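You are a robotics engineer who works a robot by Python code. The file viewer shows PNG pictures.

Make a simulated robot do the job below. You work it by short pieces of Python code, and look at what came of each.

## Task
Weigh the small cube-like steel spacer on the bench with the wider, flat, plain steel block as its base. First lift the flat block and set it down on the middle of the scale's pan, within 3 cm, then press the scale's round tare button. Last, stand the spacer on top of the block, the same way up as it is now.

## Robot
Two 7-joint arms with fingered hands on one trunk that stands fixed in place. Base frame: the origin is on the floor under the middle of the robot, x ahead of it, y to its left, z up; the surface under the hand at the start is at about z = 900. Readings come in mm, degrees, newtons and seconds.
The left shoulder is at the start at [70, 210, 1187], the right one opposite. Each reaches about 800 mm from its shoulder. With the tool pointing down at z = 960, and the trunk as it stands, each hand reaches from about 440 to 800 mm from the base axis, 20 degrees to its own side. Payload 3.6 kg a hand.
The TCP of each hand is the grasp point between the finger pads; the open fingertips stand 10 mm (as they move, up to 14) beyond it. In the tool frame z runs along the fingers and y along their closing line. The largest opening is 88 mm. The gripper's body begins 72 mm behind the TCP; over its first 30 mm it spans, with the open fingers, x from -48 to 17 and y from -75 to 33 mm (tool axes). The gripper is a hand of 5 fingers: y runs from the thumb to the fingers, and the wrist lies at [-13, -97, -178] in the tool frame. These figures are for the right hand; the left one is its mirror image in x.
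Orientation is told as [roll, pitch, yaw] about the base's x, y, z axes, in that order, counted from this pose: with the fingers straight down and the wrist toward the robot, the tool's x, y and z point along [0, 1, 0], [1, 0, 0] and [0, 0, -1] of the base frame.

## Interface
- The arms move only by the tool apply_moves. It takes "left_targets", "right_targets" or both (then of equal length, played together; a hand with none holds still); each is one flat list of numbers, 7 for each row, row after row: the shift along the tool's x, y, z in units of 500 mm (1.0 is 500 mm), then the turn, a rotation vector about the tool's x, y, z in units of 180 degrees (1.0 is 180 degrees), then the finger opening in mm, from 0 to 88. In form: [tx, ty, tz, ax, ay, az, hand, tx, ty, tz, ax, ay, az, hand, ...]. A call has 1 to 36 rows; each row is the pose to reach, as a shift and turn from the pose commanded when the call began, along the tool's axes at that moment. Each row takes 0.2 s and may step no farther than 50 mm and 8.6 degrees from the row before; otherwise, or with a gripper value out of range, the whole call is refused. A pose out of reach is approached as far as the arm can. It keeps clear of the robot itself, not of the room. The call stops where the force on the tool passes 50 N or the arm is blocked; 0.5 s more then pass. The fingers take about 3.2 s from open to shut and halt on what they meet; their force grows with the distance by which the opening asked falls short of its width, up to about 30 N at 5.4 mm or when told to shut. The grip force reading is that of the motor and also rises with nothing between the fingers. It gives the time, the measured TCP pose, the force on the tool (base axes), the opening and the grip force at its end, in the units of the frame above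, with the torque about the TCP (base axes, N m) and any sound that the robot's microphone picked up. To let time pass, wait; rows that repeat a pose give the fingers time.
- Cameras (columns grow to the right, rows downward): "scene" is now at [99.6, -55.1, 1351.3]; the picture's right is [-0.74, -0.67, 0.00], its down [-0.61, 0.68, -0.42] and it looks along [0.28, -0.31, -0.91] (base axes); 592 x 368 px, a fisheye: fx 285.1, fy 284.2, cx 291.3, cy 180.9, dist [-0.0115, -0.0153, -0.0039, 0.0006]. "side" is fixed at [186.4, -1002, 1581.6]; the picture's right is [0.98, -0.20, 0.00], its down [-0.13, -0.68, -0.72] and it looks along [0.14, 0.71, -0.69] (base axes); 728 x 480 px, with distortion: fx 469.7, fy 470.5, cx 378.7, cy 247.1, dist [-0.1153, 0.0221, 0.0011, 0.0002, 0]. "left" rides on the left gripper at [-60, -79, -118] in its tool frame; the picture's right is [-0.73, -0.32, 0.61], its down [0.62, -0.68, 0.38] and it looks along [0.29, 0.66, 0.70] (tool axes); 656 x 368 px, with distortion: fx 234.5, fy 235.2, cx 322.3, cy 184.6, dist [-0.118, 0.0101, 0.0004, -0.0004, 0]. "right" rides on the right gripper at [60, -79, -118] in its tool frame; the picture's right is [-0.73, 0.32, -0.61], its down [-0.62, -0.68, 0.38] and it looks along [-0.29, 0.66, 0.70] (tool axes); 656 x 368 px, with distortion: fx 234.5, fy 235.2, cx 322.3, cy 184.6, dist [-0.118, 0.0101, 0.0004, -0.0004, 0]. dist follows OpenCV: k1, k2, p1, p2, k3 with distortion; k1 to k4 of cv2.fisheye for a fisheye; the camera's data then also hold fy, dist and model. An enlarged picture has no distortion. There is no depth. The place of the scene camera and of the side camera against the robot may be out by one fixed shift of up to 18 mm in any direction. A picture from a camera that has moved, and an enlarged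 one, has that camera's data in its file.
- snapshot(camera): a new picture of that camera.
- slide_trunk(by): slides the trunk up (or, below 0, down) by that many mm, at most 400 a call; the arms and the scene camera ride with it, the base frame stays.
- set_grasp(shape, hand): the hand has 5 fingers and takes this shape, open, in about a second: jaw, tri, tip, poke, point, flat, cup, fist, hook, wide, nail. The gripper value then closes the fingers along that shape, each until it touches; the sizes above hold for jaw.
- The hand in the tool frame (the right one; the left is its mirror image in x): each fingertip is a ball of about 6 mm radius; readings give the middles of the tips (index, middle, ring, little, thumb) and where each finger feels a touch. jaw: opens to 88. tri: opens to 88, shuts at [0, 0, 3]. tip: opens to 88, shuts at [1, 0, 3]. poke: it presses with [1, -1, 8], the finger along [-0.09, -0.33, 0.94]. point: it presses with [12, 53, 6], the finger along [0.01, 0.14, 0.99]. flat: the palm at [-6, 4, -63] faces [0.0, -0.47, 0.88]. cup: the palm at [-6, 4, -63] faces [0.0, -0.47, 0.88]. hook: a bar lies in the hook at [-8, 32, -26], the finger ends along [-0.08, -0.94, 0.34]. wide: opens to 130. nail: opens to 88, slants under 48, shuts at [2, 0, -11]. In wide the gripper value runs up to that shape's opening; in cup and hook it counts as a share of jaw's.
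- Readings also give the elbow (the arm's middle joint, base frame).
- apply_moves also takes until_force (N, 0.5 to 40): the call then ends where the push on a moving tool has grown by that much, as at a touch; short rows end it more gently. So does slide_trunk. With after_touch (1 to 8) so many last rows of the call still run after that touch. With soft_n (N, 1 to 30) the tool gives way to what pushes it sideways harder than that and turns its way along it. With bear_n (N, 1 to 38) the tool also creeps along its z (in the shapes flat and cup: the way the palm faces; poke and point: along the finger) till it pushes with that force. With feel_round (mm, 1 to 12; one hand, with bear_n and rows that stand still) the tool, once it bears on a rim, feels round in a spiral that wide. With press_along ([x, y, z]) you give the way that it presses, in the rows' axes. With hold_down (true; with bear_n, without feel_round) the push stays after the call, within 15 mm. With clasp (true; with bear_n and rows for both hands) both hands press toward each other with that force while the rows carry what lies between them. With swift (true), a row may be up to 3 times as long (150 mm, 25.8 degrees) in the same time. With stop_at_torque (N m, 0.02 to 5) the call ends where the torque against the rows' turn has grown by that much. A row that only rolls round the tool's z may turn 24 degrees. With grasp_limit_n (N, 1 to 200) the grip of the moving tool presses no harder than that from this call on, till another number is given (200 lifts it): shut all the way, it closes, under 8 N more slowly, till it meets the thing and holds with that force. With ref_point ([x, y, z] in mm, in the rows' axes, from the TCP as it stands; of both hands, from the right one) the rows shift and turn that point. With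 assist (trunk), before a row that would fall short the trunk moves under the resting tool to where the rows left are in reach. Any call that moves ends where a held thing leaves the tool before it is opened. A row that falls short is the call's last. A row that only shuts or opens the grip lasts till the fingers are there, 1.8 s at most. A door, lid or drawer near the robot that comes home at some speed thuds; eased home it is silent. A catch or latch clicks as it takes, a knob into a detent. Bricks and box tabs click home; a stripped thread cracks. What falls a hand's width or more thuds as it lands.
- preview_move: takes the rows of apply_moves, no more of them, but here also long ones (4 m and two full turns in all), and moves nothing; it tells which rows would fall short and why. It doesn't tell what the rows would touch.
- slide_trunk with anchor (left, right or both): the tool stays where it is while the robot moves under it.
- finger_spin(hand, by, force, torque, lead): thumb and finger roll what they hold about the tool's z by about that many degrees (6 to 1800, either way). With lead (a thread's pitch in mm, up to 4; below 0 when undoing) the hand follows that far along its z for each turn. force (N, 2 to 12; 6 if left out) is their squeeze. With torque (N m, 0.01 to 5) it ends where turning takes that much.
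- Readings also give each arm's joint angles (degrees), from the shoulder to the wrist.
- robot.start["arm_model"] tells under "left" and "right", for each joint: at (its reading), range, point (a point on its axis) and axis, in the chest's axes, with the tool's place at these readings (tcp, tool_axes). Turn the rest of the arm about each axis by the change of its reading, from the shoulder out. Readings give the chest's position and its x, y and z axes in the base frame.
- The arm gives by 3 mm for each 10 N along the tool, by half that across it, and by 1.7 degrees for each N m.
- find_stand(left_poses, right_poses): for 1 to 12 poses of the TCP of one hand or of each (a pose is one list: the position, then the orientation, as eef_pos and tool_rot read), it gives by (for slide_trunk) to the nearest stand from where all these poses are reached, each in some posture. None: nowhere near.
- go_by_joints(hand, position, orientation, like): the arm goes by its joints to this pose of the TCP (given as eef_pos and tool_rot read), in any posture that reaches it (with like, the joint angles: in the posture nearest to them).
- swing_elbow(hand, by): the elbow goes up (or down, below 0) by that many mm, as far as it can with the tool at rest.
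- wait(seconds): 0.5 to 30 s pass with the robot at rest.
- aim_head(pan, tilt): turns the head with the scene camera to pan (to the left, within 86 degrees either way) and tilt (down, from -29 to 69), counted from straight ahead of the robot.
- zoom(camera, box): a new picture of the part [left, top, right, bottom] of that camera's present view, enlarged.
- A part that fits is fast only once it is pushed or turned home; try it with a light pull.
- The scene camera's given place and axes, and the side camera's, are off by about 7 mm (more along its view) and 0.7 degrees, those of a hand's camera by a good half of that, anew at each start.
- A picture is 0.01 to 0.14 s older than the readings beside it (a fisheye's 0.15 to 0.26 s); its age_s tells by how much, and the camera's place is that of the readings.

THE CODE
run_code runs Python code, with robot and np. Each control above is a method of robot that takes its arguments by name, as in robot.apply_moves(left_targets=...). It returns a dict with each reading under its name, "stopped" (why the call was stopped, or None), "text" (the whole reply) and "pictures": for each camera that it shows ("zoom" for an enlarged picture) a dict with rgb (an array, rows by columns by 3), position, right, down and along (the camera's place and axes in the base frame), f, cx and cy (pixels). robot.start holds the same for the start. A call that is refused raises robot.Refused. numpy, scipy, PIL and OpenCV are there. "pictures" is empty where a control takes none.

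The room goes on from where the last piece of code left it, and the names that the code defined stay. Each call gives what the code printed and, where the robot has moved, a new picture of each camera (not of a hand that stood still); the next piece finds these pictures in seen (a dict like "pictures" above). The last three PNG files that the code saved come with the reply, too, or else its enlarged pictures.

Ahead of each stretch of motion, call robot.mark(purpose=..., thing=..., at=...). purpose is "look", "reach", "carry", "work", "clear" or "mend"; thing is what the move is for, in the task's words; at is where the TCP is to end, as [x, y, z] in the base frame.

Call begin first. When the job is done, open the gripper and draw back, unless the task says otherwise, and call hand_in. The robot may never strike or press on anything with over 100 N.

Request:
begin()

```text
The code runs in /workdir/runs/start0.
time: 0.0
left_eef_pos: [469.2, -76.6, 1174.2]
left_tool_rot: [-0.1, -0.1, -0.1]
left_contact_force: [0.8, -0.4, -0.4]
left_ft_torque: [-0.02, 0.02, -0.05]
left_width: 87.6
left_grip_force: 0.0
left_shape: jaw
left_fingertips: [[-4.3, 49.5, 1.1], [9.4, 50.2, 3.4], [23.4, 50.2, -0.2], [36.0, 47.8, -16.7], [-0.2, -50.0, -0.1]]
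left_joint angles: [128.7, 8.1, -100.4, 97.8, -89.7, 79.7, -90.4]
left_elbow: [313.4, 225.3, 1374.3]
right_eef_pos: [305.2, -409.7, 1217.7]
right_tool_rot: [-0.1, 0.1, 0.0]
right_contact_force: [-0.4, 0.8, 0.3]
right_ft_torque: [-0.01, -0.03, 0.05]
right_width: 87.9
right_grip_force: 0.0
right_shape: jaw
right_fingertips: [[5.1, 49.9, 1.4], [-8.7, 49.8, 3.0], [-22.3, 50.2, -0.3], [-36.0, 48.2, -15.5], [-0.3, -49.9, 1.9]]
right_joint angles: [57.5, 128.5, -27.6, 125.2, 119.5, -68.9, 13.4]
right_elbow: [-65.5, -459.0, 1307.7]
trunk travel left (down, up): [-723.0, 217.0]
chest position: [1.1, -2.7, 1188.2]
chest axes: [[1.0, -0.0002, -0.0015], [0.0002, 1.0, 0.0016], [0.0015, -0.0016, 1.0]]
head pan, tilt: [-48.0, 65.3]
at 0 s; pictures: scene, right, left, side
```

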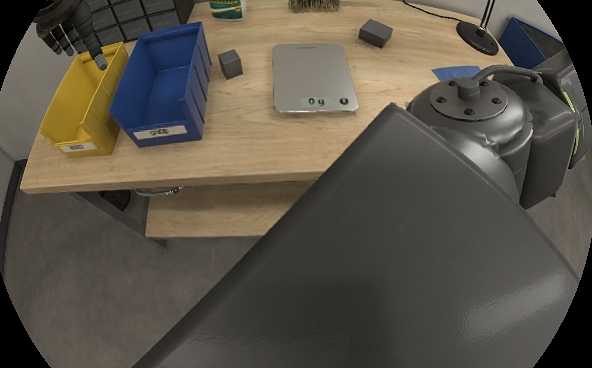

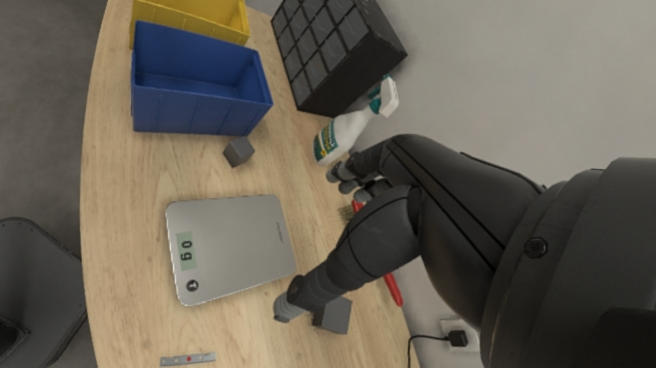

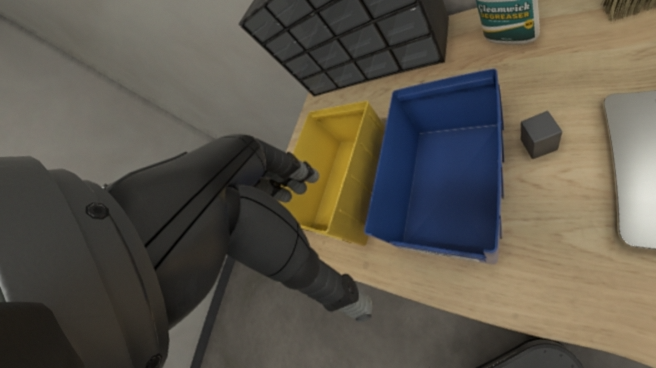

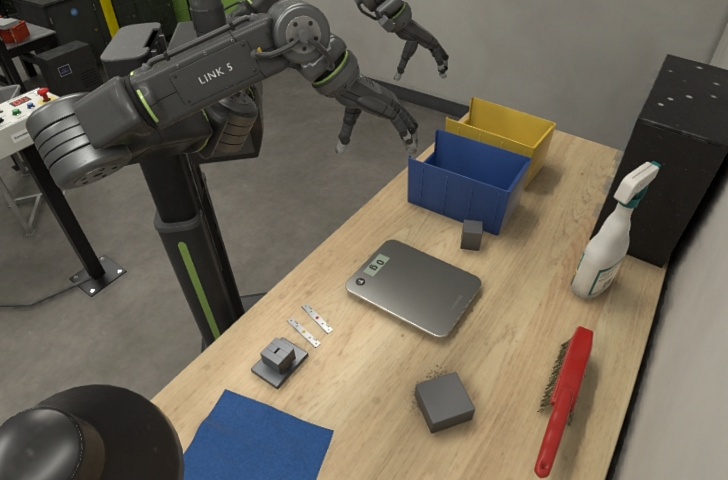

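```python
import numpy as np, cv2
from PIL import Image
S=robot.start
print(S.keys())
for k,p in S['pictures'].items():
    print(k,{a:(b if a!='rgb' else b.shape) for a,b in p.items()})
print(S['arm_model'])
z1=robot.zoom(camera='side',box=[330,200,510,350])
z2=robot.zoom(camera='side',box=[390,350,510,450])
z3=robot.zoom(camera='side',box=[230,290,350,400])
```

```text
dict_keys(['stopped', 'text', 'time', 'left_eef_pos', 'left_tool_rot', 'left_contact_force', 'left_ft_torque', 'left_width', 'left_grip_force', 'left_shape', 'left_fingertips', 'left_joint angles', 'left_elbow', 'right_eef_pos', 'right_tool_rot', 'right_contact_force', 'right_ft_torque', 'right_width', 'right_grip_force', 'right_shape', 'right_fingertips', 'right_joint angles', 'right_elbow', 'trunk travel left (down, up)', 'chest position', 'chest axes', 'head pan, tilt', 'pictures', 'arm_model'])
scene {'position': array([  99.6,  -55.1, 1351.3]), 'right': array([-0.7429, -0.6694,  0.    ]), 'down': array([-0.609 ,  0.6758, -0.4153]), 'along': array([ 0.278 , -0.3085, -0.9097]), 'f': 285.1, 'cx': 291.3, 'cy': 180.9, 'fy': 284.2, 'dist': array([-0.0115, -0.0153, -0.0039,  0.0006]), 'model': 'fisheye', 'age_s': 0.229, 'rgb': (368, 592, 3)}
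right {'position': array([ 226.1, -349.1, 1336.8]), 'right': array([ 0.3224, -0.7272,  0.6061]), 'down': array([-0.6823, -0.6223, -0.3836]), 'along': array([ 0.6562, -0.2899, -0.6968]), 'f': 234.5, 'cx': 322.3, 'cy': 184.6, 'fy': 235.2, 'dist': array([-0.118 ,  0.0101,  0.0004, -0.0004,  0.    ]), 'model': 'radial', 'age_s': 0.047, 'rgb': (368, 656, 3)}
left {'position': array([ 389.2, -136.8, 1292.5]), 'right': array([-0.3231, -0.7256, -0.6075]), 'down': array([-0.6817,  0.6238, -0.3823]), 'along': array([ 0.6564,  0.2906, -0.6963]), 'f': 234.5, 'cx': 322.3, 'cy': 184.6, 'fy': 235.2, 'dist': array([-0.118 ,  0.0101,  0.0004, -0.0004,  0.    ]), 'model': 'radial', 'age_s': 0.048, 'rgb': (368, 656, 3)}
side {'position': array([  186.4, -1002. ,  1581.6]), 'right': array([ 0.9808, -0.195 ,  0.    ]), 'down': array([-0.1348, -0.6778, -0.7228]), 'along': array([ 0.141 ,  0.7089, -0.6911]), 'f': 469.7, 'cx': 378.7, 'cy': 247.1, 'fy': 470.5, 'dist': array([-0.1153,  0.0221,  0.0011,  0.0002,  0.    ]), 'model': 'radial', 'age_s': 0.044, 'rgb': (480, 728, 3)}
{'left': {'at': [128.73, 8.14, -100.35, 97.84, -89.72, 79.73, -90.38], 'range': [[-66.0, 170.0], [-23.0, 147.0], [-147.0, 147.0], [2.0, 144.0], [-164.0, 164.0], [-81.0, 81.0], [-172.0, 172.0]], 'point': [[68.2, 144.3, 0.0], [68.2, 212.2, -0.1], [139.2, 225.3, 57.0], [311.3, 227.6, 188.7], [345.0, 136.1, 193.8], [367.6, -58.8, 167.0], [400.8, -58.9, 123.1]], 'axis': [[0.0, -1.0, 0.0016], [-0.6268, 0.0012, 0.7792], [-0.7713, -0.1426, -0.6202], [0.5968, 0.1767, -0.7827], [-0.1138, 0.9842, 0.1354], [0.7972, 0.0092, 0.6036], [-0.6037, 0.0017, 0.7972]], 'slides': [False, False, False, False, False, False, False], 'tcp': [464.9, -71.8, -10.6], 'tool_axes': [[-0.0011, 1.0, -0.0029], [1.0, 0.0011, 0.0023], [0.0023, -0.0029, -1.0]]},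 'right': {'at': [57.49, 128.5, -27.59, 125.23, 119.45, -68.86, 13.36], 'range': [[-66.0, 170.0], [-23.0, 147.0], [-147.0, 147.0], [2.0, 144.0], [-164.0, 164.0], [-81.0, 81.0], [-172.0, 172.0]], 'point': [[68.2, -140.5, 0.5], [68.2, -208.4, 0.6], [19.9, -280.4, 31.4], [-70.2, -456.7, 119.5], [18.1, -459.9, 161.0], [204.5, -417.1, 212.4], [237.7, -417.2, 168.5]], 'axis': [[0.0, -1.0, 0.0016], [-0.5361, -0.0013, -0.8441], [-0.5255, -0.782, 0.335], [-0.3372, 0.553, 0.7619], [0.9412, 0.2163, 0.2596], [0.1843, -0.9725, 0.1421], [0.6036, -0.0021, -0.7973]], 'slides': [False, False, False, False, False, False, False], 'tcp': [301.7, -405.0, 34.7], 'tool_axes': [[0.0, 1.0, -0.0027], [1.0, 0.0, 0.0022], [0.0022, -0.0027, -1.0]]}}
at 0 s; pictures: 002_zoom.png, 003_zoom.png, 004_zoom.png
```

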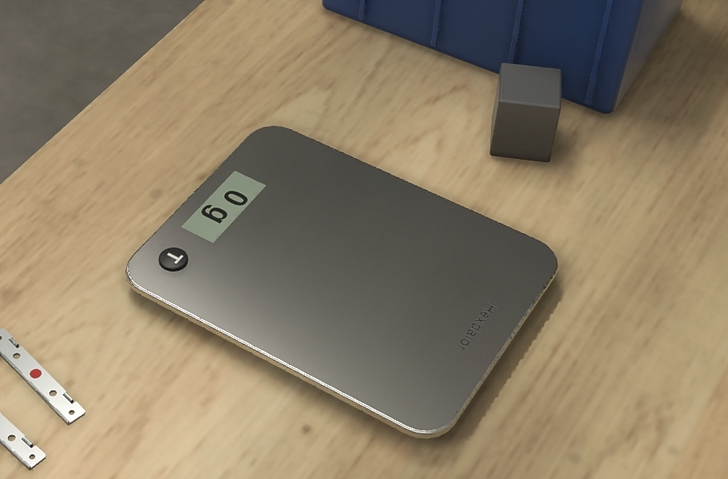

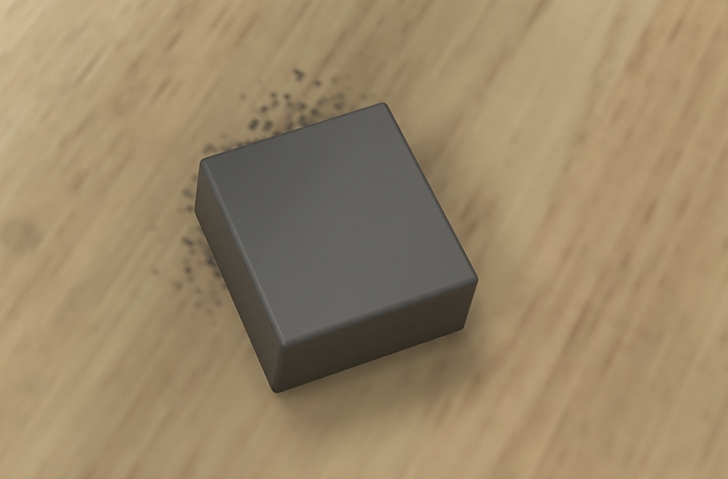

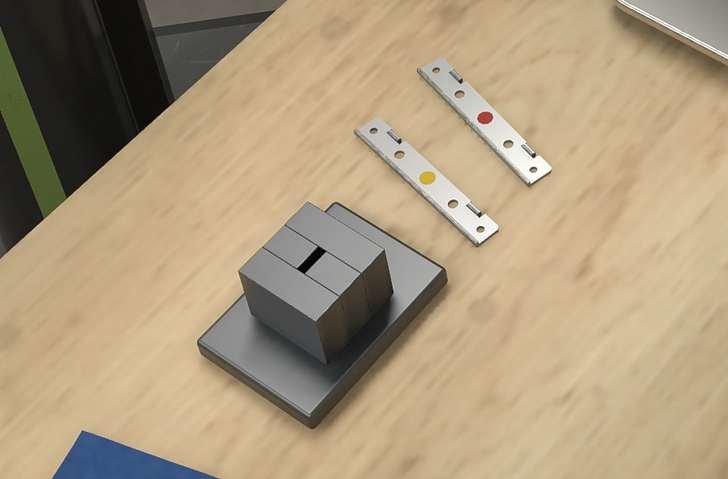

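```python
def cam(p): return {a:b for a,b in p.items() if a!='rgb'}
Z={}
Z['side_scale']=z1['pictures']['zoom'];Z['side_block']=z2['pictures']['zoom']
print(cam(Z['side_scale']),cam(Z['side_block']))
Z['scene_scale']=robot.zoom(camera='scene',box=[255,30,375,125])['pictures']['zoom']
Z['scene_block']=robot.zoom(camera='scene',box=[335,5,415,65])['pictures']['zoom']
Z['scene_sp']=robot.zoom(camera='scene',box=[195,35,275,95])['pictures']['zoom']
for k in Z: print(k,Z[k]['rgb'].shape)
```

```text
{'position': array([  186.4, -1002. ,  1581.6]), 'right': array([ 0.9808, -0.195 ,  0.    ]), 'down': array([-0.1348, -0.6778, -0.7228]), 'along': array([ 0.141 ,  0.7089, -0.6911]), 'f': 1483.4, 'cx': 231.0, 'cy': 150.0, 'age_s': 0.044} {'position': array([  186.4, -1002. ,  1581.6]), 'right': array([ 0.9808, -0.195 ,  0.    ]), 'down': array([-0.1348, -0.6778, -0.7228]), 'along': array([ 0.141 ,  0.7089, -0.6911]), 'f': 2135.5, 'cx': 30.7, 'cy': -469.3, 'age_s': 0.044}
side_scale (479, 728, 3)
side_block (479, 728, 3)
scene_scale (592, 592, 3)
scene_block (592, 592, 3)
scene_sp (592, 592, 3)
at 0 s; pictures: 005_zoom.png, 006_zoom.png, 007_zoom.png
```

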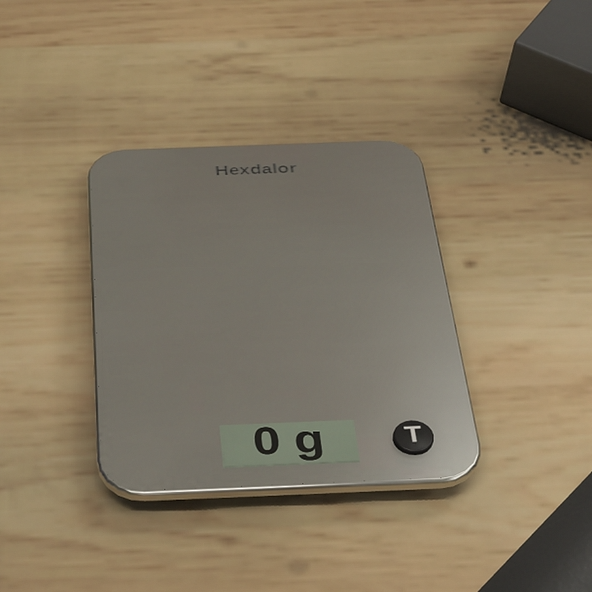

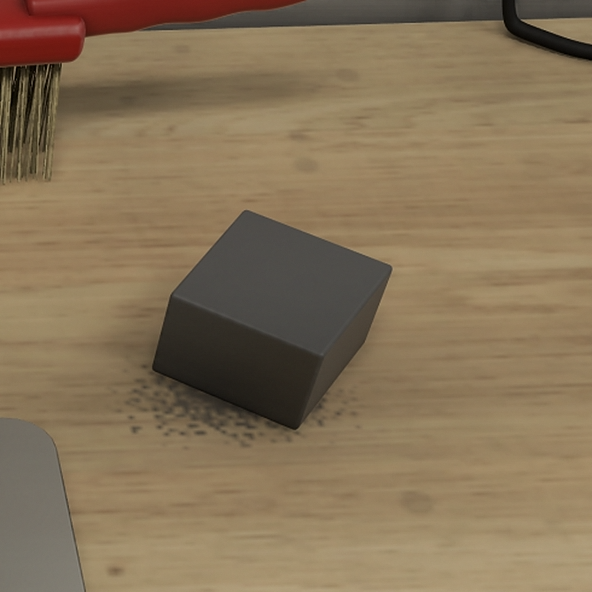

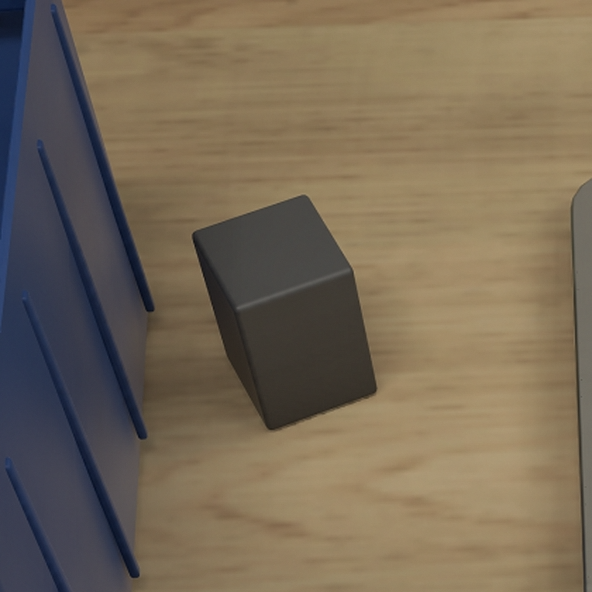

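```python
Z['r_scale']=robot.zoom(camera='right',box=[150,180,320,320])['pictures']['zoom']
Z['r_block']=robot.zoom(camera='right',box=[285,280,375,350])['pictures']['zoom']
Z['r_sp']=robot.zoom(camera='right',box=[200,125,280,180])['pictures']['zoom']
```

```text
at 0 s; pictures: 008_zoom.png, 009_zoom.png, 010_zoom.png
```

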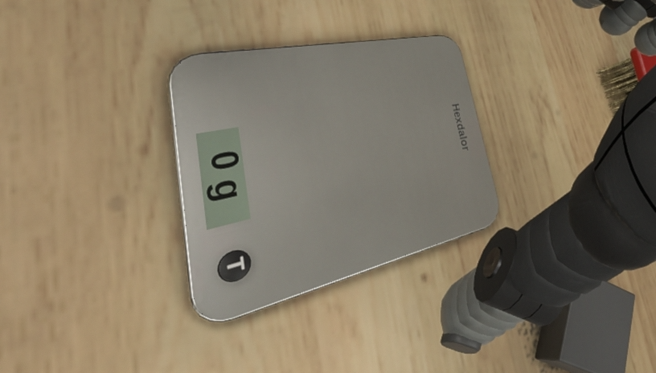

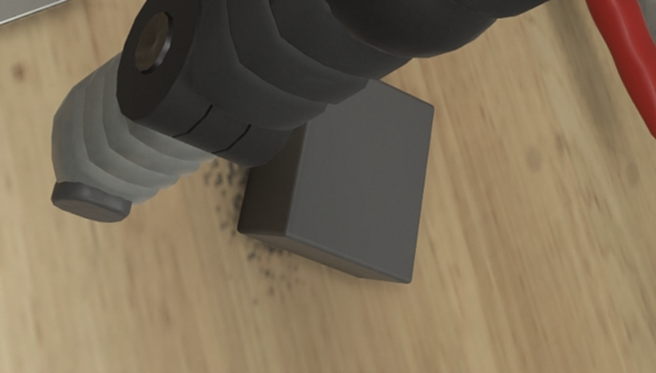

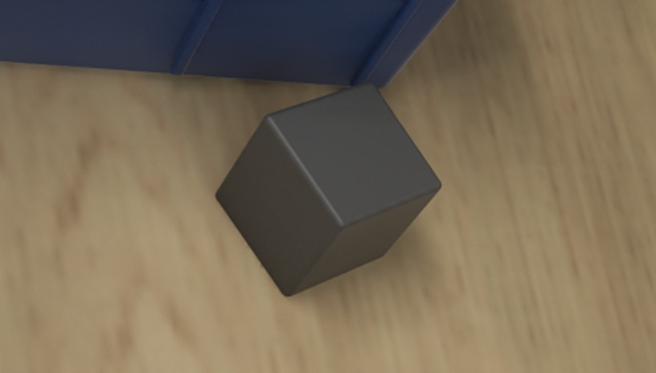

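```python
Z['l_sp']=robot.zoom(camera='left',box=[495,100,585,170])['pictures']['zoom']
Z['side_sp']=robot.zoom(camera='side',box=[425,205,515,265])['pictures']['zoom']
for k in Z: print(k,Z[k]['rgb'].shape)
```

```text
side_scale (479, 728, 3)
side_block (479, 728, 3)
scene_scale (592, 592, 3)
scene_block (592, 592, 3)
scene_sp (592, 592, 3)
r_scale (373, 656, 3)
r_block (373, 656, 3)
r_sp (373, 656, 3)
l_sp (373, 656, 3)
side_sp (479, 728, 3)
at 0 s; pictures: 011_zoom.png, 012_zoom.png
```

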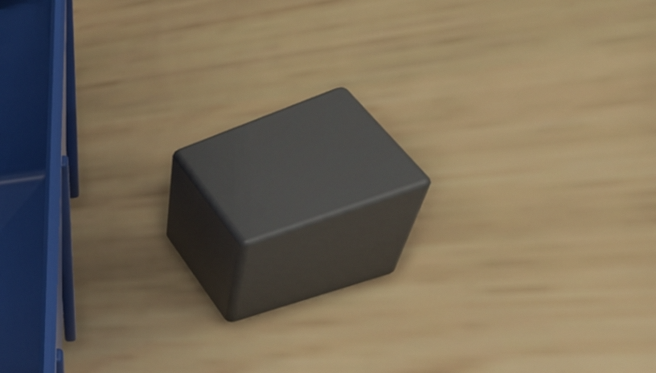

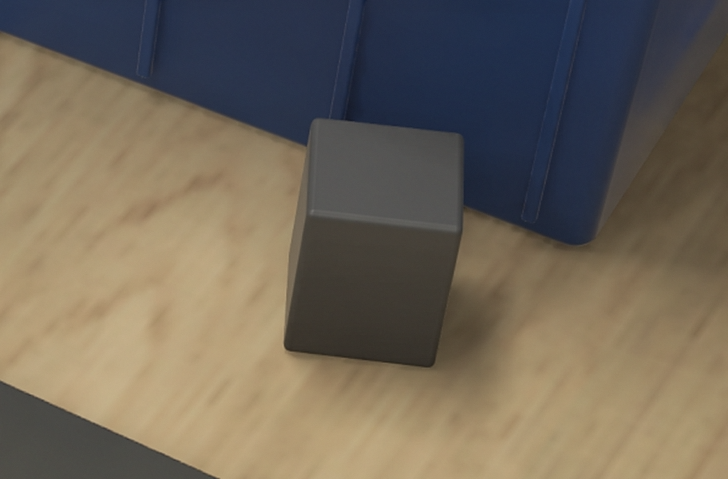

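```python
from scipy.spatial.transform import Rotation as Rot
from scipy.optimize import least_squares
def ray(p,u,v):
    if 'dist' in p:
        K=np.array([[p['f'],0,p['cx']],[0,p.get('fy',p['f']),p['cy']],[0,0,1]])
        pt=np.array([[[u,v]]],float)
        if p['model']=='fisheye': x,y=cv2.fisheye.undistortPoints(pt,K,np.array(p['dist']))[0,0]
        else: x,y=cv2.undistortPointsIter(pt,K,np.array(p['dist']),None,None,(3,100,1e-9))[0,0]
    else:
        x=(u-p['cx'])/p['f'];y=(v-p['cy'])/p.get('fy',p['f'])
    d=x*p['right']+y*p['down']+p['along']
    return np.array(p['position'],float),d/np.linalg.norm(d)
def tri(obs):
    A=np.zeros((3,3));b=np.zeros(3);R=[]
    for k,u,v in obs:
        o,d=ray(Z[k],u,v);M=np.eye(3)-np.outer(d,d);A+=M;b+=M@o;R.append((o,M))
    X=np.linalg.solve(A,b)
    return X,[round(float(np.linalg.norm(M@(X-o))),1) for o,M in R]
def onz(p,u,v,z):
    o,d=ray(p,u,v);return o+d*(z-o[2])/d[2]
np.set_printoptions(precision=1,suppress=True)
OBS={
'A':[('scene_sp',191,234),('r_sp',374,82),('l_sp',173,152),('side_sp',464,133)],
'B':[('scene_sp',306,193),('r_sp',443,186),('l_sp',344,85),('side_sp',463,231)],
'C':[('scene_sp',354,268),('r_sp',342,227),('l_sp',432,181),('side_sp',308,214)],
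'D':[('scene_sp',238,308),('r_sp',265,116),('l_sp',245,243),('side_sp',312,117)],
'a':[('scene_sp',227,355),('l_sp',166,235)],
'b':[('r_sp',384,256),('side_sp',435,368)],
'c':[('scene_sp',378,392),('r_sp',286,298),('l_sp',394,272),('side_sp',283,350)],
'd':[('scene_sp',270,432),('r_sp',214,195),('l_sp',229,323)],
'P':[('side_block',200,159),('scene_block',323,356),('r_block',286,234)],
'Q':[('side_block',386,101),('scene_block',171,294)],
'R':[('side_block',479,279),('scene_block',246,209),('r_block',435,106)],
'S':[('side_block',283,345),('scene_block',393,266),('r_block',411,283)],
'p':[('side_block',194,209),('scene_block',298,431),('r_block',237,231)],
's':[('side_block',275,394),('scene_block',364,343),('r_block',362,278)],
'T':[('side_scale',173.5,258.5),('scene_scale',413,436),('r_scale',235,265)],
'L1':[('side_scale',234,171),('scene_scale',224,466),('r_scale',196,133)],
'L2':[('side_scale',266,184),('scene_scale',220,424),('r_scale',238,127)],
'L3':[('side_scale',213,243),('scene_scale',355,420),('r_scale',250,220)],
'L4':[('side_scale',181,227),('scene_scale',360,461),('r_scale',206,229)],
}
for k,o in OBS.items(): print(k,*tri(o))
```

```text
A [ 551.8 -311.5  945.9] [1.2, 4.6, 3.0, 6.5]
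B [ 537.6 -348.2  946.2] [1.7, 4.5, 3.3, 6.4]
C [ 501.  -334.5  946.3] [2.2, 4.9, 3.4, 6.7]
D [ 514.7 -298.   946.8] [1.9, 4.9, 3.7, 7.1]
a [ 557.6 -315.4  890.2] [0.6, 0.6]
b [ 537.9 -346.5  894.6] [5.4, 5.4]
c [ 501.  -334.1  896.9] [1.8, 5.2, 3.4, 6.8]
d [ 516.2 -296.8  899.2] [3.8, 2.8, 1.4]
P [ 318.8 -645.1  930.5] [3.4, 2.8, 5.7]
Q [ 384.7 -637.1  931.1] [1.0, 1.0]
R [ 396.5 -704.   930.4] [3.4, 2.6, 5.5]
S [ 328.  -713.3  930.5] [3.1, 2.6, 5.2]
p [ 318.2 -645.1  896.7] [3.0, 3.1, 5.8]
s [ 327.9 -714.1  896.6] [3.0, 2.3, 5.1]
T [ 273.5 -402.7  915.8] [4.0, 3.3, 6.5]
L1 [ 325.2 -334.   915.2] [5.2, 2.8, 6.9]
L2 [ 342.1 -350.6  915.8] [4.4, 2.6, 6.2]
L3 [ 299.1 -393.7  914.6] [3.7, 3.1, 6.0]
L4 [ 282.7 -376.2  914.7] [4.3, 3.4, 6.8]
at 0 s; pictures: none, as the robot has not moved
```

```python
def camname(k):
    s=k.split('_')[0]
    return {'r':'right','l':'left'}.get(s,s)
CN=['scene','side','right','left']
def corr(p,c):
    # c: 6 vector in the camera's own axes (shift mm, rot deg)
    B=np.array([p['right'],p['down'],p['along']]).T
    B2=B@Rot.from_rotvec(np.radians(c[3:])).as_matrix()
    q=dict(p);q['position']=np.array(p['position'])+B@c[:3];q['right'],q['down'],q['along']=B2.T
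    return q
def proj(p,X):
    d=np.array(X)-p['position'];x,y,z=d@p['right'],d@p['down'],d@p['along']
    if 'dist' in p:
        K=np.array([[p['f'],0,p['cx']],[0,p.get('fy',p['f']),p['cy']],[0,0,1]])
        pt=np.array([[[x,y,z]]],float)
        if p['model']=='fisheye': return cv2.fisheye.projectPoints(pt,np.zeros(3),np.zeros(3),K,np.array(p['dist']))[0][0,0]
        return cv2.projectPoints(pt,np.zeros(3),np.zeros(3),K,np.array(p['dist']))[0][0,0]
    return np.array([p['f']*x/z+p['cx'],p.get('fy',p['f'])*y/z+p['cy']])
def bundle(OBS):
    keys=list(OBS);X0=np.array([tri(OBS[k])[0] for k in keys])
    def res(v):
        C=v[:24].reshape(4,6);X=v[24:].reshape(-1,3);r=[]
        for i,k in enumerate(keys):
            for z,u,w in OBS[k]:
                r+=list((proj(corr(Z[z],C[CN.index(camname(z))]),X[i])-[u,w])/2.0)
        for i,(sp,sr) in enumerate([(9,.5),(9,.5),(2.7,.28),(2.7,.28)]):
            r+=list(C[i,:3]/sp)+list(C[i,3:]/sr)
        P=dict(zip(keys,X))
        for g in ['ABCD','PQRS','abcdps']:
            zz=np.array([P[c][2] for c in g]);r+=list((zz-zz.mean())/0.5)
        return np.array(r)
    s=least_squares(res,np.r_[np.zeros(24),X0.ravel()])
    return dict(zip(CN,s.x[:24].reshape(4,6))),dict(zip(keys,s.x[24:].reshape(-1,3))),s.cost
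CC,PT,cost=bundle(OBS)
print(cost)
for k in CC: print(k,np.round(CC[k],2))
for k in PT: print(k,PT[k])
def cz(k): return corr(Z[k],CC[camname(k)])
for g in ['ABCD','PQRS']:
    print(g,np.mean([PT[c] for c in g],0))
    for i in range(4):
        d=PT[g[(i+1)%4]]-PT[g[i]];print('  ',round(np.linalg.norm(d),1),round(np.degrees(np.arctan2(d[1],d[0])),1))
zs=np.mean([PT['L%d'%i][2] for i in (1,2,3,4)]);print('pan z',zs)
E={'left':[(89,180),(97,455)],'far':[(125,149),(385,141)],'right':[(424,170),(478,440)],'near':[(135,492),(445,484)]}
EL={k:[onz(cz('scene_scale'),u,v,zs) for u,v in e] for k,e in E.items()}
def inter(a,b):
    t=np.linalg.solve(np.array([a[1][:2]-a[0][:2],b[0][:2]-b[1][:2]]).T,b[0][:2]-a[0][:2]);return a[0][:2]+t[0]*(a[1][:2]-a[0][:2])
SC=[inter(EL[a],EL[b]) for a,b in [('left','far'),('far','right'),('right','near'),('near','left')]]
print(SC,np.mean(SC,0),[np.linalg.norm(SC[i]-SC[(i+1)%4]) for i in range(4)])
Z['side_bin']=robot.zoom(camera='side',box=[395,85,575,255])['pictures']['zoom']
Z['l_bin']=robot.zoom(camera='left',box=[350,50,570,275])['pictures']['zoom']
Z['scene_bin']=robot.zoom(camera='scene',box=[100,10,250,160])['pictures']['zoom']
```

```text
7.896712427845798
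scene [-8.3  0.4  6.9  0.5  0.1  0.1]
side [ 4.6 -3.8  0.1  0.2  0.2  0.1]
right [ 0.5  1.3  0.3  0.  -0.  -0. ]
left [-0.8  0.6 -0.7  0.  -0.1  0. ]
A [ 554.3 -310.2  948.3]
B [ 540.1 -346.7  948.5]
C [ 503.6 -332.8  948.7]
D [ 517.3 -296.5  948.9]
a [ 553.7 -309.6  900.1]
b [ 540.2 -346.7  899.8]
c [ 503.3 -332.5  900. ]
d [ 517.2 -296.   900. ]
P [ 322.8 -641.6  933.5]
Q [ 391.3 -632.7  933.4]
R [ 400.2 -701.   933.3]
S [ 331.8 -709.8  933.4]
p [ 322.3 -641.6  900.1]
s [ 331.7 -710.4  899.9]
T [ 277.8 -399.9  919.7]
L1 [ 329.3 -331.8  919.1]
L2 [ 346.  -348.4  919.3]
L3 [ 303.2 -391.1  918.4]
L4 [ 286.9 -373.7  918.9]
ABCD [ 528.8 -321.6  948.6]
   39.2 -111.2
   39.1 159.1
   38.8 69.3
   39.4 -20.3
PQRS [ 361.5 -671.3  933.4]
   69.1 7.4
   68.9 -82.6
   68.9 -172.7
   68.8 97.5
pan z 918.9118256461513
[array([ 512.6, -438.5]), array([ 392.9, -556.1]), array([ 238.6, -401.2]), array([ 360.3, -284.7])] [ 376.1 -420.1] [np.float64(167.78515979771043), np.float64(218.68575736820844), np.float64(168.456444317399), np.float64(216.40712849618535)]
at 0 s; pictures: 013_zoom.png, 014_zoom.png, 015_zoom.png
```

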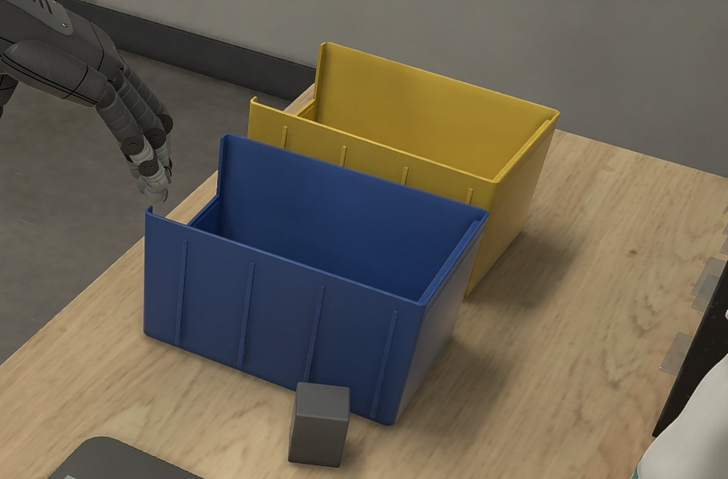

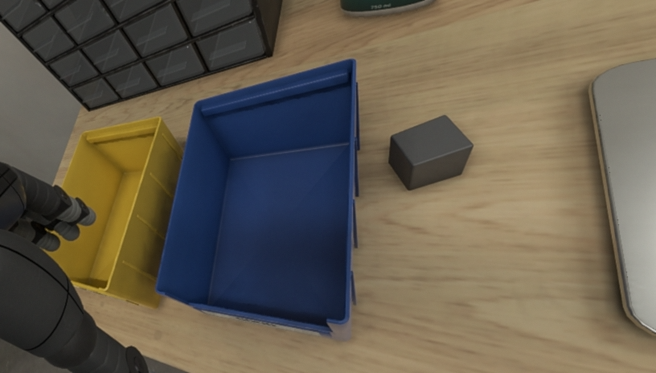

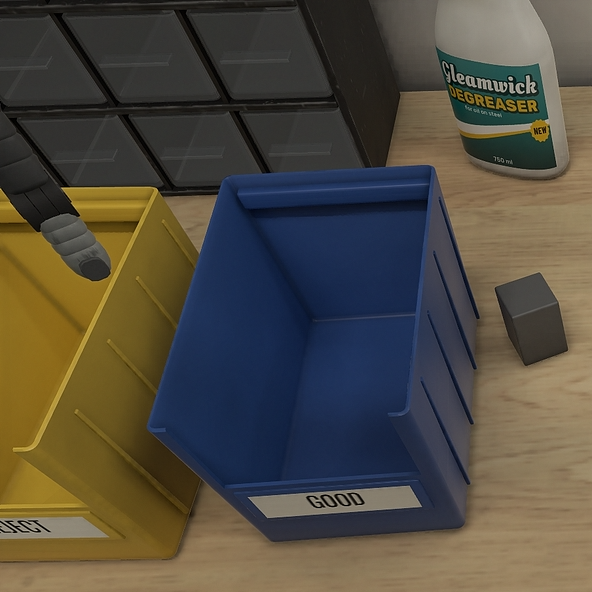

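```python
for k in ['scene','side']: Z[k+'_0']=S['pictures'][k]
Z['r_0']=S['pictures']['right'];Z['l_0']=S['pictures']['left']
def tric(obs):
    A=np.zeros((3,3));b=np.zeros(3);R=[]
    for k,u,v in obs:
        o,d=ray(cz(k),u,v);M=np.eye(3)-np.outer(d,d);A+=M;b+=M@o;R.append((o,M))
    X=np.linalg.solve(A,b)
    return X,[round(float(np.linalg.norm(M@(X-o))),1) for o,M in R]
print('bin far top',tric([('side_bin',422,305),('l_bin',355,59),('scene_bin',433,165)]))
print('bin near top',tric([('side_bin',147,209),('l_bin',347,321),('scene_bin',407,415)]))
print('bin bottom',onz(cz('side_bin'),392,426,900),onz(cz('side_bin'),144,333,900))
print('bottle top',tric([('side_0',655,165),('r_0',387,78)]), 'base',onz(cz('side_0'),590,285,900))
print('brush',tric([('side_0',543,470),('r_0',399,303)]),tric([('side_0',585,329),('r_0',357,203)]))
print('lamp base',onz(cz('scene_0'),477,38,905))
print('fixture',onz(cz('side_0'),279,362,915))
print('table back',onz(cz('side_0'),665,270,900),onz(cz('side_0'),610,478,900))
print('table front',onz(cz('side_0'),400,178,900),onz(cz('side_0'),160,395,900))
Z['scene_lamp']=robot.zoom(camera='scene',box=[390,0,570,130])['pictures']['zoom']
Z['side_lamp']=robot.zoom(camera='side',box=[0,240,364,480])['pictures']['zoom']
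Z['side_hand']=robot.zoom(camera='side',box=[230,0,470,170])['pictures']['zoom']
```

```text
bin far top (array([ 596.2, -314.6, 1023.9]), [0.4, 0.4, 0.7])
bin near top (array([ 427.9, -156.3, 1025.2]), [2.4, 1.1, 2.2])
bin bottom [ 598.  -309.6  900. ] [ 433.3 -153.7  900. ]
bottle top (array([ 781.2, -456.3, 1159.1]), [1.0, 1.0]) base [ 726.5 -484.   900. ]
brush (array([ 447.4, -818.5,  963.5]), [1.5, 1.5]) (array([ 618.6, -617.3,  956.6]), [3.4, 3.4])
lamp base [  133.9 -1016.7   905. ]
fixture [ 114.3 -547.1  915. ]
table back [ 910.7 -480.2  900. ] [ 566.8 -834.3  900. ]
table front [437.5 -56.6 900. ] [ -85.1 -565.5  900. ]
at 0 s; pictures: 016_zoom.png, 017_zoom.png, 018_zoom.png
```

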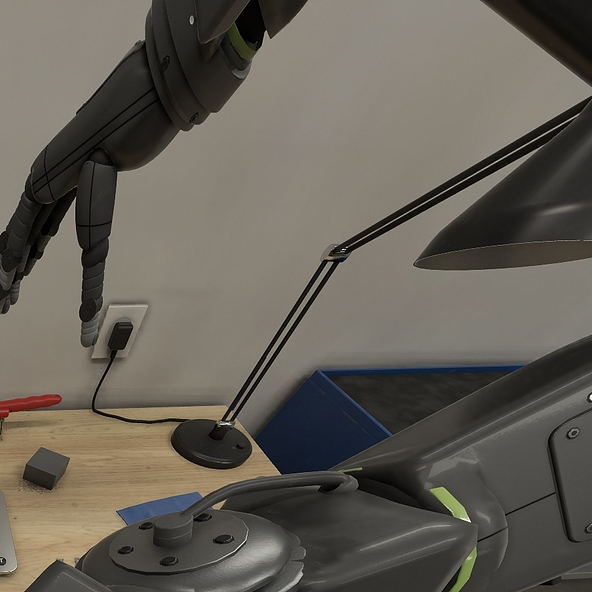

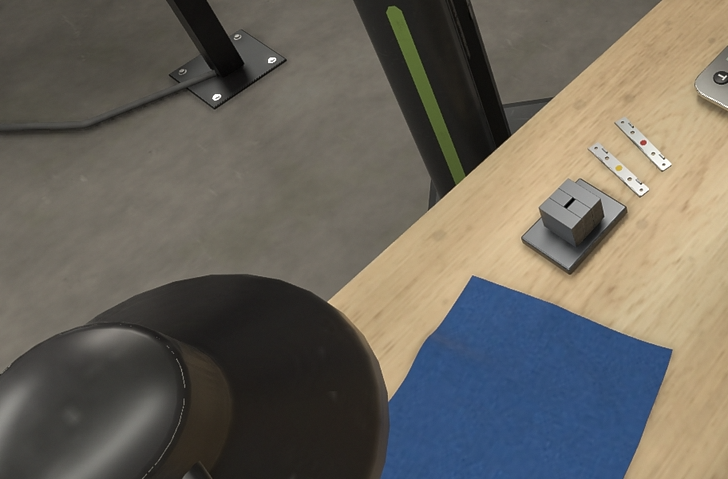

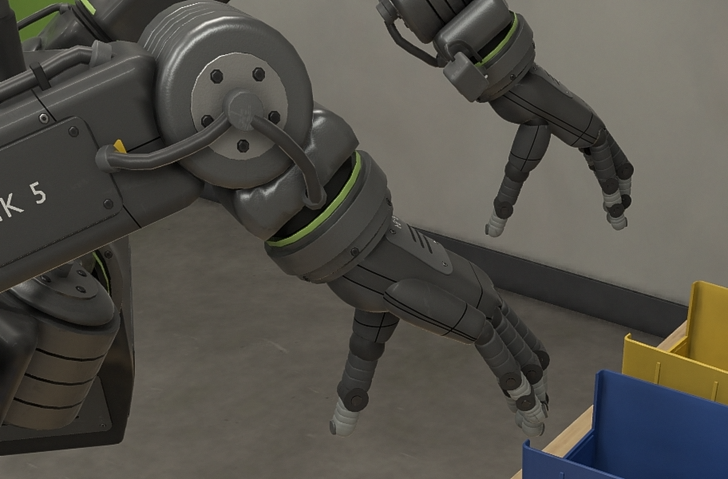

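```python
from scipy.spatial.transform import Slerp
R0=np.array([[0,1,0],[1,0,0],[0,0,-1]],float).T
def RM(rpy): return Rot.from_euler('xyz',rpy,degrees=True).as_matrix()@R0
CMD={'p':np.array(S['right_eef_pos'],float),'R':RM(S['right_tool_rot']),'w':88.}
def rows_from(poses,base=None):
    b=base or CMD;out=[]
    for p,R,w in poses:
        out+=list(b['R'].T@(np.array(p)-b['p'])/500)+list(Rot.from_matrix(b['R'].T@R).as_rotvec()/np.pi)+[float(w)]
    return [float(x) for x in out]
def bez(ctrl,t):
    P=np.array(ctrl,float)
    while len(P)>1: P=P[:-1]*(1-t)+P[1:]*t
    return P[0]
def path(ctrl,rpy,w,vmax=40,n=None,rot_span=(0,1),w_span=(0,1),base=None):
    b=base or CMD
    ctrl=[b['p']]+[np.array(c,float) for c in ctrl]
    ts=np.linspace(0,1,400);P=np.array([bez(ctrl,t) for t in ts])
    s=np.r_[0,np.cumsum(np.linalg.norm(np.diff(P,axis=0),axis=1))];L=s[-1]
    R1=RM(rpy);sl=Slerp([0,1],Rot.from_matrix([b['R'],R1]))
    ang=np.degrees(Rot.from_matrix(b['R'].T@R1).magnitude())/(rot_span[1]-rot_span[0])
    n=n or int(max(3,np.ceil(1.5*L/vmax),np.ceil(1.5*ang/7.5)))
    out=[]
    for i in range(1,n+1):
        u=i/n;e=u*u*(3-2*u)
        p=np.array([np.interp(e*L,s,P[:,j]) for j in range(3)])
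        er=np.clip((e-rot_span[0])/(rot_span[1]-rot_span[0]),0,1)
        out.append((p,sl(er).as_matrix(),w if u>=w_span[0] else b['w']))
    return out
def show(r):
    for k in ['stopped','time','right_eef_pos','right_tool_rot','right_contact_force','right_ft_torque','right_width','right_grip_force','right_fingertips','right_joint angles','right_elbow','chest position']: print(k,r.get(k))
def go(poses,**kw):
    r=robot.apply_moves(right_targets=rows_from(poses),**kw)
    if r['stopped']: CMD.update(p=np.array(r['right_eef_pos'],float),R=RM(r['right_tool_rot']),w=poses[-1][2])
    else: CMD.update(p=np.array(poses[-1][0],float),R=poses[-1][1],w=poses[-1][2])
    print(r['text']);return r
for yaw in (7.4,-82.6):
    ps=[([361.5,-671.3,990],RM([0,0,yaw]),88),([361.5,-671.3,919],RM([0,0,yaw]),88),([361.5,-671.3,990],RM([0,0,yaw]),88),([382,-426,990],RM([0,0,-20]),88),([382,-426,938],RM([0,0,-20]),88),([382,-426,1000],RM([0,0,-20]),88),([278,-400,925],RM([0,0,-20]),88),([529,-322,1030],RM([0,0,-20]),88),([529,-322,930],RM([0,0,-20]),88)]
    print(robot.preview_move(right_targets=rows_from(ps))['text'])
print('lamp',tric([('scene_lamp',500,255),('side_0',150,440)]))
```

```text
right hand would fall short: row 7, 8 (row 7: joint 4 at its end (1 is at the shoulder); short by 55.0 mm and 0.0 degrees; another posture of the arm reaches the last pose; with assist the robot looks for a place from which the rows are in reach)
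right fingertips at the last pose, as now bent (base frame): [[576.0, -332.0, 931.0], [572.0, -345.0, 930.0], [568.0, -358.0, 933.0], [561.0, -370.0, 949.0], [481.0, -302.0, 932.0]]
right hand would fall short: row 7, 8 (row 7: joint 4 at its end (1 is at the shoulder); short by 54.0 mm and 0.0 degrees; another posture of the arm reaches the last pose; with assist the robot looks for a place from which the rows are in reach)
right fingertips at the last pose, as now bent (base frame): [[576.0, -332.0, 931.0], [572.0, -345.0, 930.0], [568.0, -358.0, 933.0], [561.0, -370.0, 949.0], [481.0, -302.0, 932.0]]
lamp (array([  26.8, -809.7, 1227.9]), [15.5, 15.5])
at 0 s; pictures: scene, side
```

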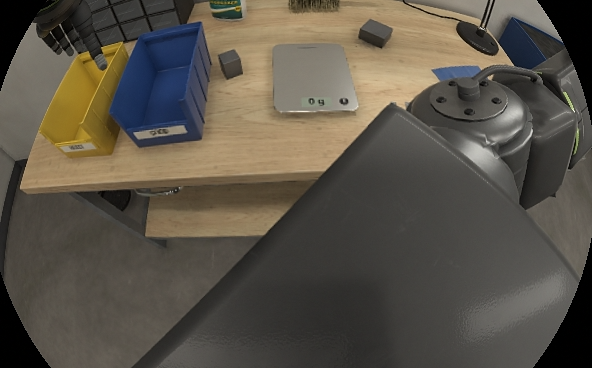

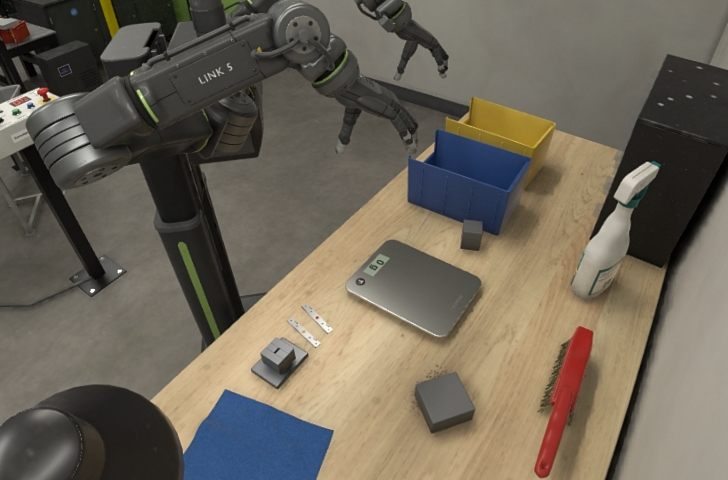

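```python
AM=S['arm_model']['right']
CH=np.array(S['chest position']);CA=np.array(S['chest axes']).T
def fk(q,dz=0):
    R=np.eye(3);t=np.zeros(3);pts=[]
    for i in range(7):
        a=np.array(AM['axis'][i]);a=a/np.linalg.norm(a);p=np.array(AM['point'][i])
        pts.append(R@p+t)
        Ri=Rot.from_rotvec(a*np.radians(q[i]-AM['at'][i])).as_matrix()
        t=R@(p-Ri@p)+t;R=R@Ri
    o=CH+[0,0,dz]
    return o+CA@(R@np.array(AM['tcp'])+t),CA@R@np.array(AM['tool_axes']).T,[o+CA@x for x in pts]
lo,hi=np.array(AM['range']).T
def ik(p,R,q0,dz=0,ez=None):
    def res(q):
        P,Q,pts=fk(q,dz)
        r=list(P-p)+list(np.degrees(Rot.from_matrix(R.T@Q).as_rotvec())*3)+list((q-q0)*0.01)
        if ez is not None: r.append((pts[3][2]-ez)*0.1)
        return np.array(r)
    s=least_squares(res,np.clip(q0,lo+.1,hi-.1),bounds=(lo,hi))
    return s.x,np.linalg.norm(s.fun[:6]),fk(s.x,dz)[2][3]
q0=np.array(AM['at'])
for name,p,yaws in [('block',[361.5,-671.3,919],[7.4,-82.6]),('place',[382,-426,938],[-45,-20,7,25,45]),('button',[278,-400,928],[0,15,25,35,45]),('spacer',[529,-322,930],[-20.7]),('stack',[382,-426,985],[-20,7,25])]:
    for y in yaws:
        for ez in (None,1200,1300):
            q,e,el=ik(np.array(p,float),RM([0,0,y]),q0,0,ez);print(name,y,ez,q,round(e,1),el)
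for y in (7.4,15,25,35,45):
    ps=[([361.5,-671.3,990],RM([0,0,7.4]),88),([361.5,-671.3,919],RM([0,0,7.4]),88),([361.5,-671.3,990],RM([0,0,7.4]),88),([382,-426,990],RM([0,0,7.4]),88),([382,-426,938],RM([0,0,7.4]),88),([382,-426,1000],RM([0,0,7.4]),88),([278,-400,990],RM([0,0,y]),88),([278,-400,922],RM([0,0,y]),88),([278,-400,990],RM([0,0,y]),88),([529,-322,1030],RM([0,0,-20]),88),([529,-322,930],RM([0,0,-20]),88),([382,-426,1010],RM([0,0,7.4]),88)]
    print(y,robot.preview_move(right_targets=rows_from(ps))['text'])
```

```text
block 7.4 None [ 46.6  98.5 -75.9  66.6 144.4 -43.3 -64.2] 0.0 [  61.4 -518.7 1205.5]
block 7.4 1200 [ 55.4  98.3 -82.5  66.6 141.2 -44.1 -62.6] 0.0 [  58.6 -518.8 1200.3]
block 7.4 1300 [  8.3 102.4 -50.2  67.1 164.  -39.4 -74.7] 1.1 [  81.3 -515.5 1234.8]
block -82.6 None [ 32.9  97.7 -57.   90.6  55.8 -63.1  94.4] 0.0 [  73.5 -518.4 1211. ]
block -82.6 1200 [ 50.   96.6 -71.5  90.6  54.2 -65.1  92.8] 0.0 [  69.1 -519.  1200.6]
block -82.6 1300 [-23.3 118.1 -28.5  90.6  71.5 -39.8 108.9] 0.0 [ 144.9 -488.4 1299.5]
place -45 None [ 36.8  97.4 -56.3 133.2  42.  -72.3  96.6] 0.0 [  73.1 -518.5 1210.2]
place -45 1200 [ 51.8  96.4 -70.2 133.2  41.7 -73.7  95. ] 0.0 [  69.7 -519.  1200.5]
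place -45 1300 [ -9.9 114.5 -20.7 133.2  42.7 -58.  113.7] 0.0 [ 116.3 -494.6 1299.6]
place -20 None [ 45.5 104.4 -67.9 131.3  45.1 -48.6  71.5] 0.0 [  41.4 -515.  1231.1]
place -20 1200 [ 72.4 103.1 -90.7 131.3  46.3 -53.4  65.4] 0.0 [  29.8 -516.5 1200.5]
place -20 1300 [  6.7 114.2 -39.1 131.3  38.5 -37.5  89.4] 0.0 [  78.9 -498.4 1299.4]
place 7 None [ 42.4 107.6 -66.9 124.2  71.7 -28.4  24.9] 0.0 [  32.4 -511.6 1245.7]
place 7 1200 [ 75.8 105.9 -93.3 124.2  71.7 -38.   19.1] 0.0 [  14.6 -514.1 1200.5]
place 7 1300 [ 12.7 114.8 -46.6 124.2  66.3 -15.9  37.5] 0.0 [  64.7 -498.5 1299.5]
place 25 None [ 40.7 106.5 -65.  117.5 105.1 -28.2 -21.6] 0.0 [  38.3 -512.7 1243.2]
place 25 1200 [ 74.6 104.6 -91.7 117.5  97.  -37.6 -18.2] 0.0 [  21.9 -515.3 1200.5]
place 25 1300 [  9.2 114.6 -44.2 117.5 129.  -15.6 -38.7] 0.0 [  72.4 -498.6 1299.3]
place 45 None [ 45.  102.1 -65.9 109.4 123.9 -41.5 -55.6] 0.0 [  50.7 -516.6 1223.7]
place 45 1200 [ 69.3 100.8 -86.1 109.4 117.7 -45.9 -51.7] 0.0 [  42.7 -517.9 1200.6]
place 45 1300 [ -0.7 114.4 -35.9 109.4 157.3 -29.3 -80.8] 0.0 [  94.2 -497.6 1299. ]
button 0 None [  72.6  124.6 -101.5  143.1   52.1  -33.7   35.9] 0.0 [ -76.3 -479.9 1227.7]
button 0 1200 [  82.6  126.1 -107.3  143.1   55.4  -38.7   29.7] 0.0 [ -88.7 -475.4 1200.1]
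button 0 1300 [ 42.4 123.9 -83.2 143.2  31.3 -21.6  64.3] 0.0 [ -27.3 -481.9 1299.2]
button 15 None [ 55.3 123.4 -90.1 138.2  75.  -19.7   6.8] 0.0 [ -49.8 -483.2 1270.6]
button 15 1200 [  82.7  125.6 -105.9  138.2   77.2  -35.5   -1.6] 0.0 [ -86.5 -476.7 1200.2]
button 15 1300 [ 42.3 123.9 -82.5 138.2  69.4 -12.5  15.2] 0.0 [ -26.9 -481.8 1299.8]
button 25 None [ 52.5 122.5 -87.4 134.7 101.1 -19.6 -25.4] 0.0 [ -41.1 -485.5 1274.8]
button 25 1200 [  82.6  124.3 -104.8  134.7   91.3  -36.8  -21.5] 0.0 [ -80.1 -480.4 1200.2]
button 25 1300 [ 41.  123.1 -80.8 134.7 109.2 -13.3 -31.4] 0.0 [ -21.4 -483.7 1299.8]
button 35 None [ 60.6 120.8 -91.  131.2 112.8 -28.8 -45. ] 0.0 [ -46.1 -489.5 1252.7]
button 35 1200 [  82.3  122.3 -103.8  131.2  102.7  -40.2  -38.6] 0.0 [ -70.5 -485.5 1200.2]
button 35 1300 [ 38.8 121.9 -78.2 131.2 132.  -18.8 -60.7] 0.0 [ -12.6 -486.6 1299.4]
button 45 None [ 63.5 118.7 -91.5 127.7 120.1 -36.3 -59. ] 0.0 [ -40.1 -494.2 1242.1]
button 45 1200 [  81.9  119.8 -102.6  127.7  111.2  -44.9  -52.7] 0.0 [ -58.3 -491.4 1200.2]
button 45 1300 [ 35.6 120.4 -74.7 127.7 142.3 -25.4 -77.4] 0.0 [  -0.8 -489.9 1299.4]
spacer -20.7 None [ 47.6  63.  -53.1 111.8  39.4 -77.8  65.1] 0.0 [ 199.3 -473.8 1093.4]
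spacer -20.7 1200 [  98.8   65.3 -115.9  111.8   47.9  -61.9   82.6] 0.0 [ 221.5 -478.8 1199.2]
spacer -20.7 1300 [ 121.7   55.  -147.   111.7   51.   -49.8   95. ] 0.3 [ 242.7 -453.3 1267. ]
stack -20 None [ 47.7 107.9 -60.9 133.   56.3 -52.1  64.7] 0.0 [  27.  -510.8 1246. ]
stack -20 1200 [ 78.8 105.2 -86.2 133.   56.2 -60.1  58.3] 0.0 [  18.2 -514.7 1200.5]
stack -20 1300 [ 22.9 115.1 -43.4 133.   54.5 -42.3  73.9] 0.0 [  45.2 -497.4 1299.7]
stack 7 None [ 43.3 111.7 -60.  125.8  83.  -33.3  18.4] 0.0 [  18.3 -505.5 1263.6]
stack 7 1200 [ 80.5 107.9 -87.8 125.8  79.2 -46.6  15.1] 0.0 [   3.8 -512.  1200.4]
stack 7 1300 [ 27.3 116.3 -49.8 125.8  85.3 -25.1  20.1] 0.0 [  32.9 -496.1 1299.9]
stack 25 None [ 45.9 109.5 -61.5 119.1 108.5 -35.9 -20.9] 0.0 [  22.7 -508.8 1252.8]
stack 25 1200 [ 79.7 106.5 -86.9 119.1  99.4 -46.7 -16.8] 0.0 [  11.5 -513.5 1200.5]
stack 25 1300 [ 23.8 115.6 -47.7 119.1 122.1 -26.1 -29.9] 0.0 [  41.5 -497.1 1299.7]
7.4 every row is in reach
right fingertips at the last pose, as now bent (base frame): [[429.0, -412.0, 1011.0], [432.0, -426.0, 1010.0], [434.0, -440.0, 1013.0], [434.0, -453.0, 1029.0], [332.0, -430.0, 1011.0]]
15 every row is in reach
right fingertips at the last pose, as now bent (base frame): [[429.0, -412.0, 1011.0], [432.0, -426.0, 1010.0], [434.0, -440.0, 1013.0], [434.0, -453.0, 1029.0], [332.0, -430.0, 1011.0]]
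25 every row is in reach
right fingertips at the last pose, as now bent (base frame): [[429.0, -412.0, 1011.0], [432.0, -426.0, 1010.0], [434.0, -440.0, 1013.0], [434.0, -453.0, 1029.0], [332.0, -430.0, 1011.0]]
35 every row is in reach
right fingertips at the last pose, as now bent (base frame): [[429.0, -412.0, 1011.0], [432.0, -426.0, 1010.0], [434.0, -440.0, 1013.0], [434.0, -453.0, 1029.0], [332.0, -430.0, 1011.0]]
45 every row is in reach
right fingertips at the last pose, as now bent (base frame): [[429.0, -412.0, 1011.0], [432.0, -426.0, 1010.0], [434.0, -440.0, 1013.0], [434.0, -453.0, 1029.0], [332.0, -430.0, 1011.0]]
at 0 s; pictures: scene, side
```

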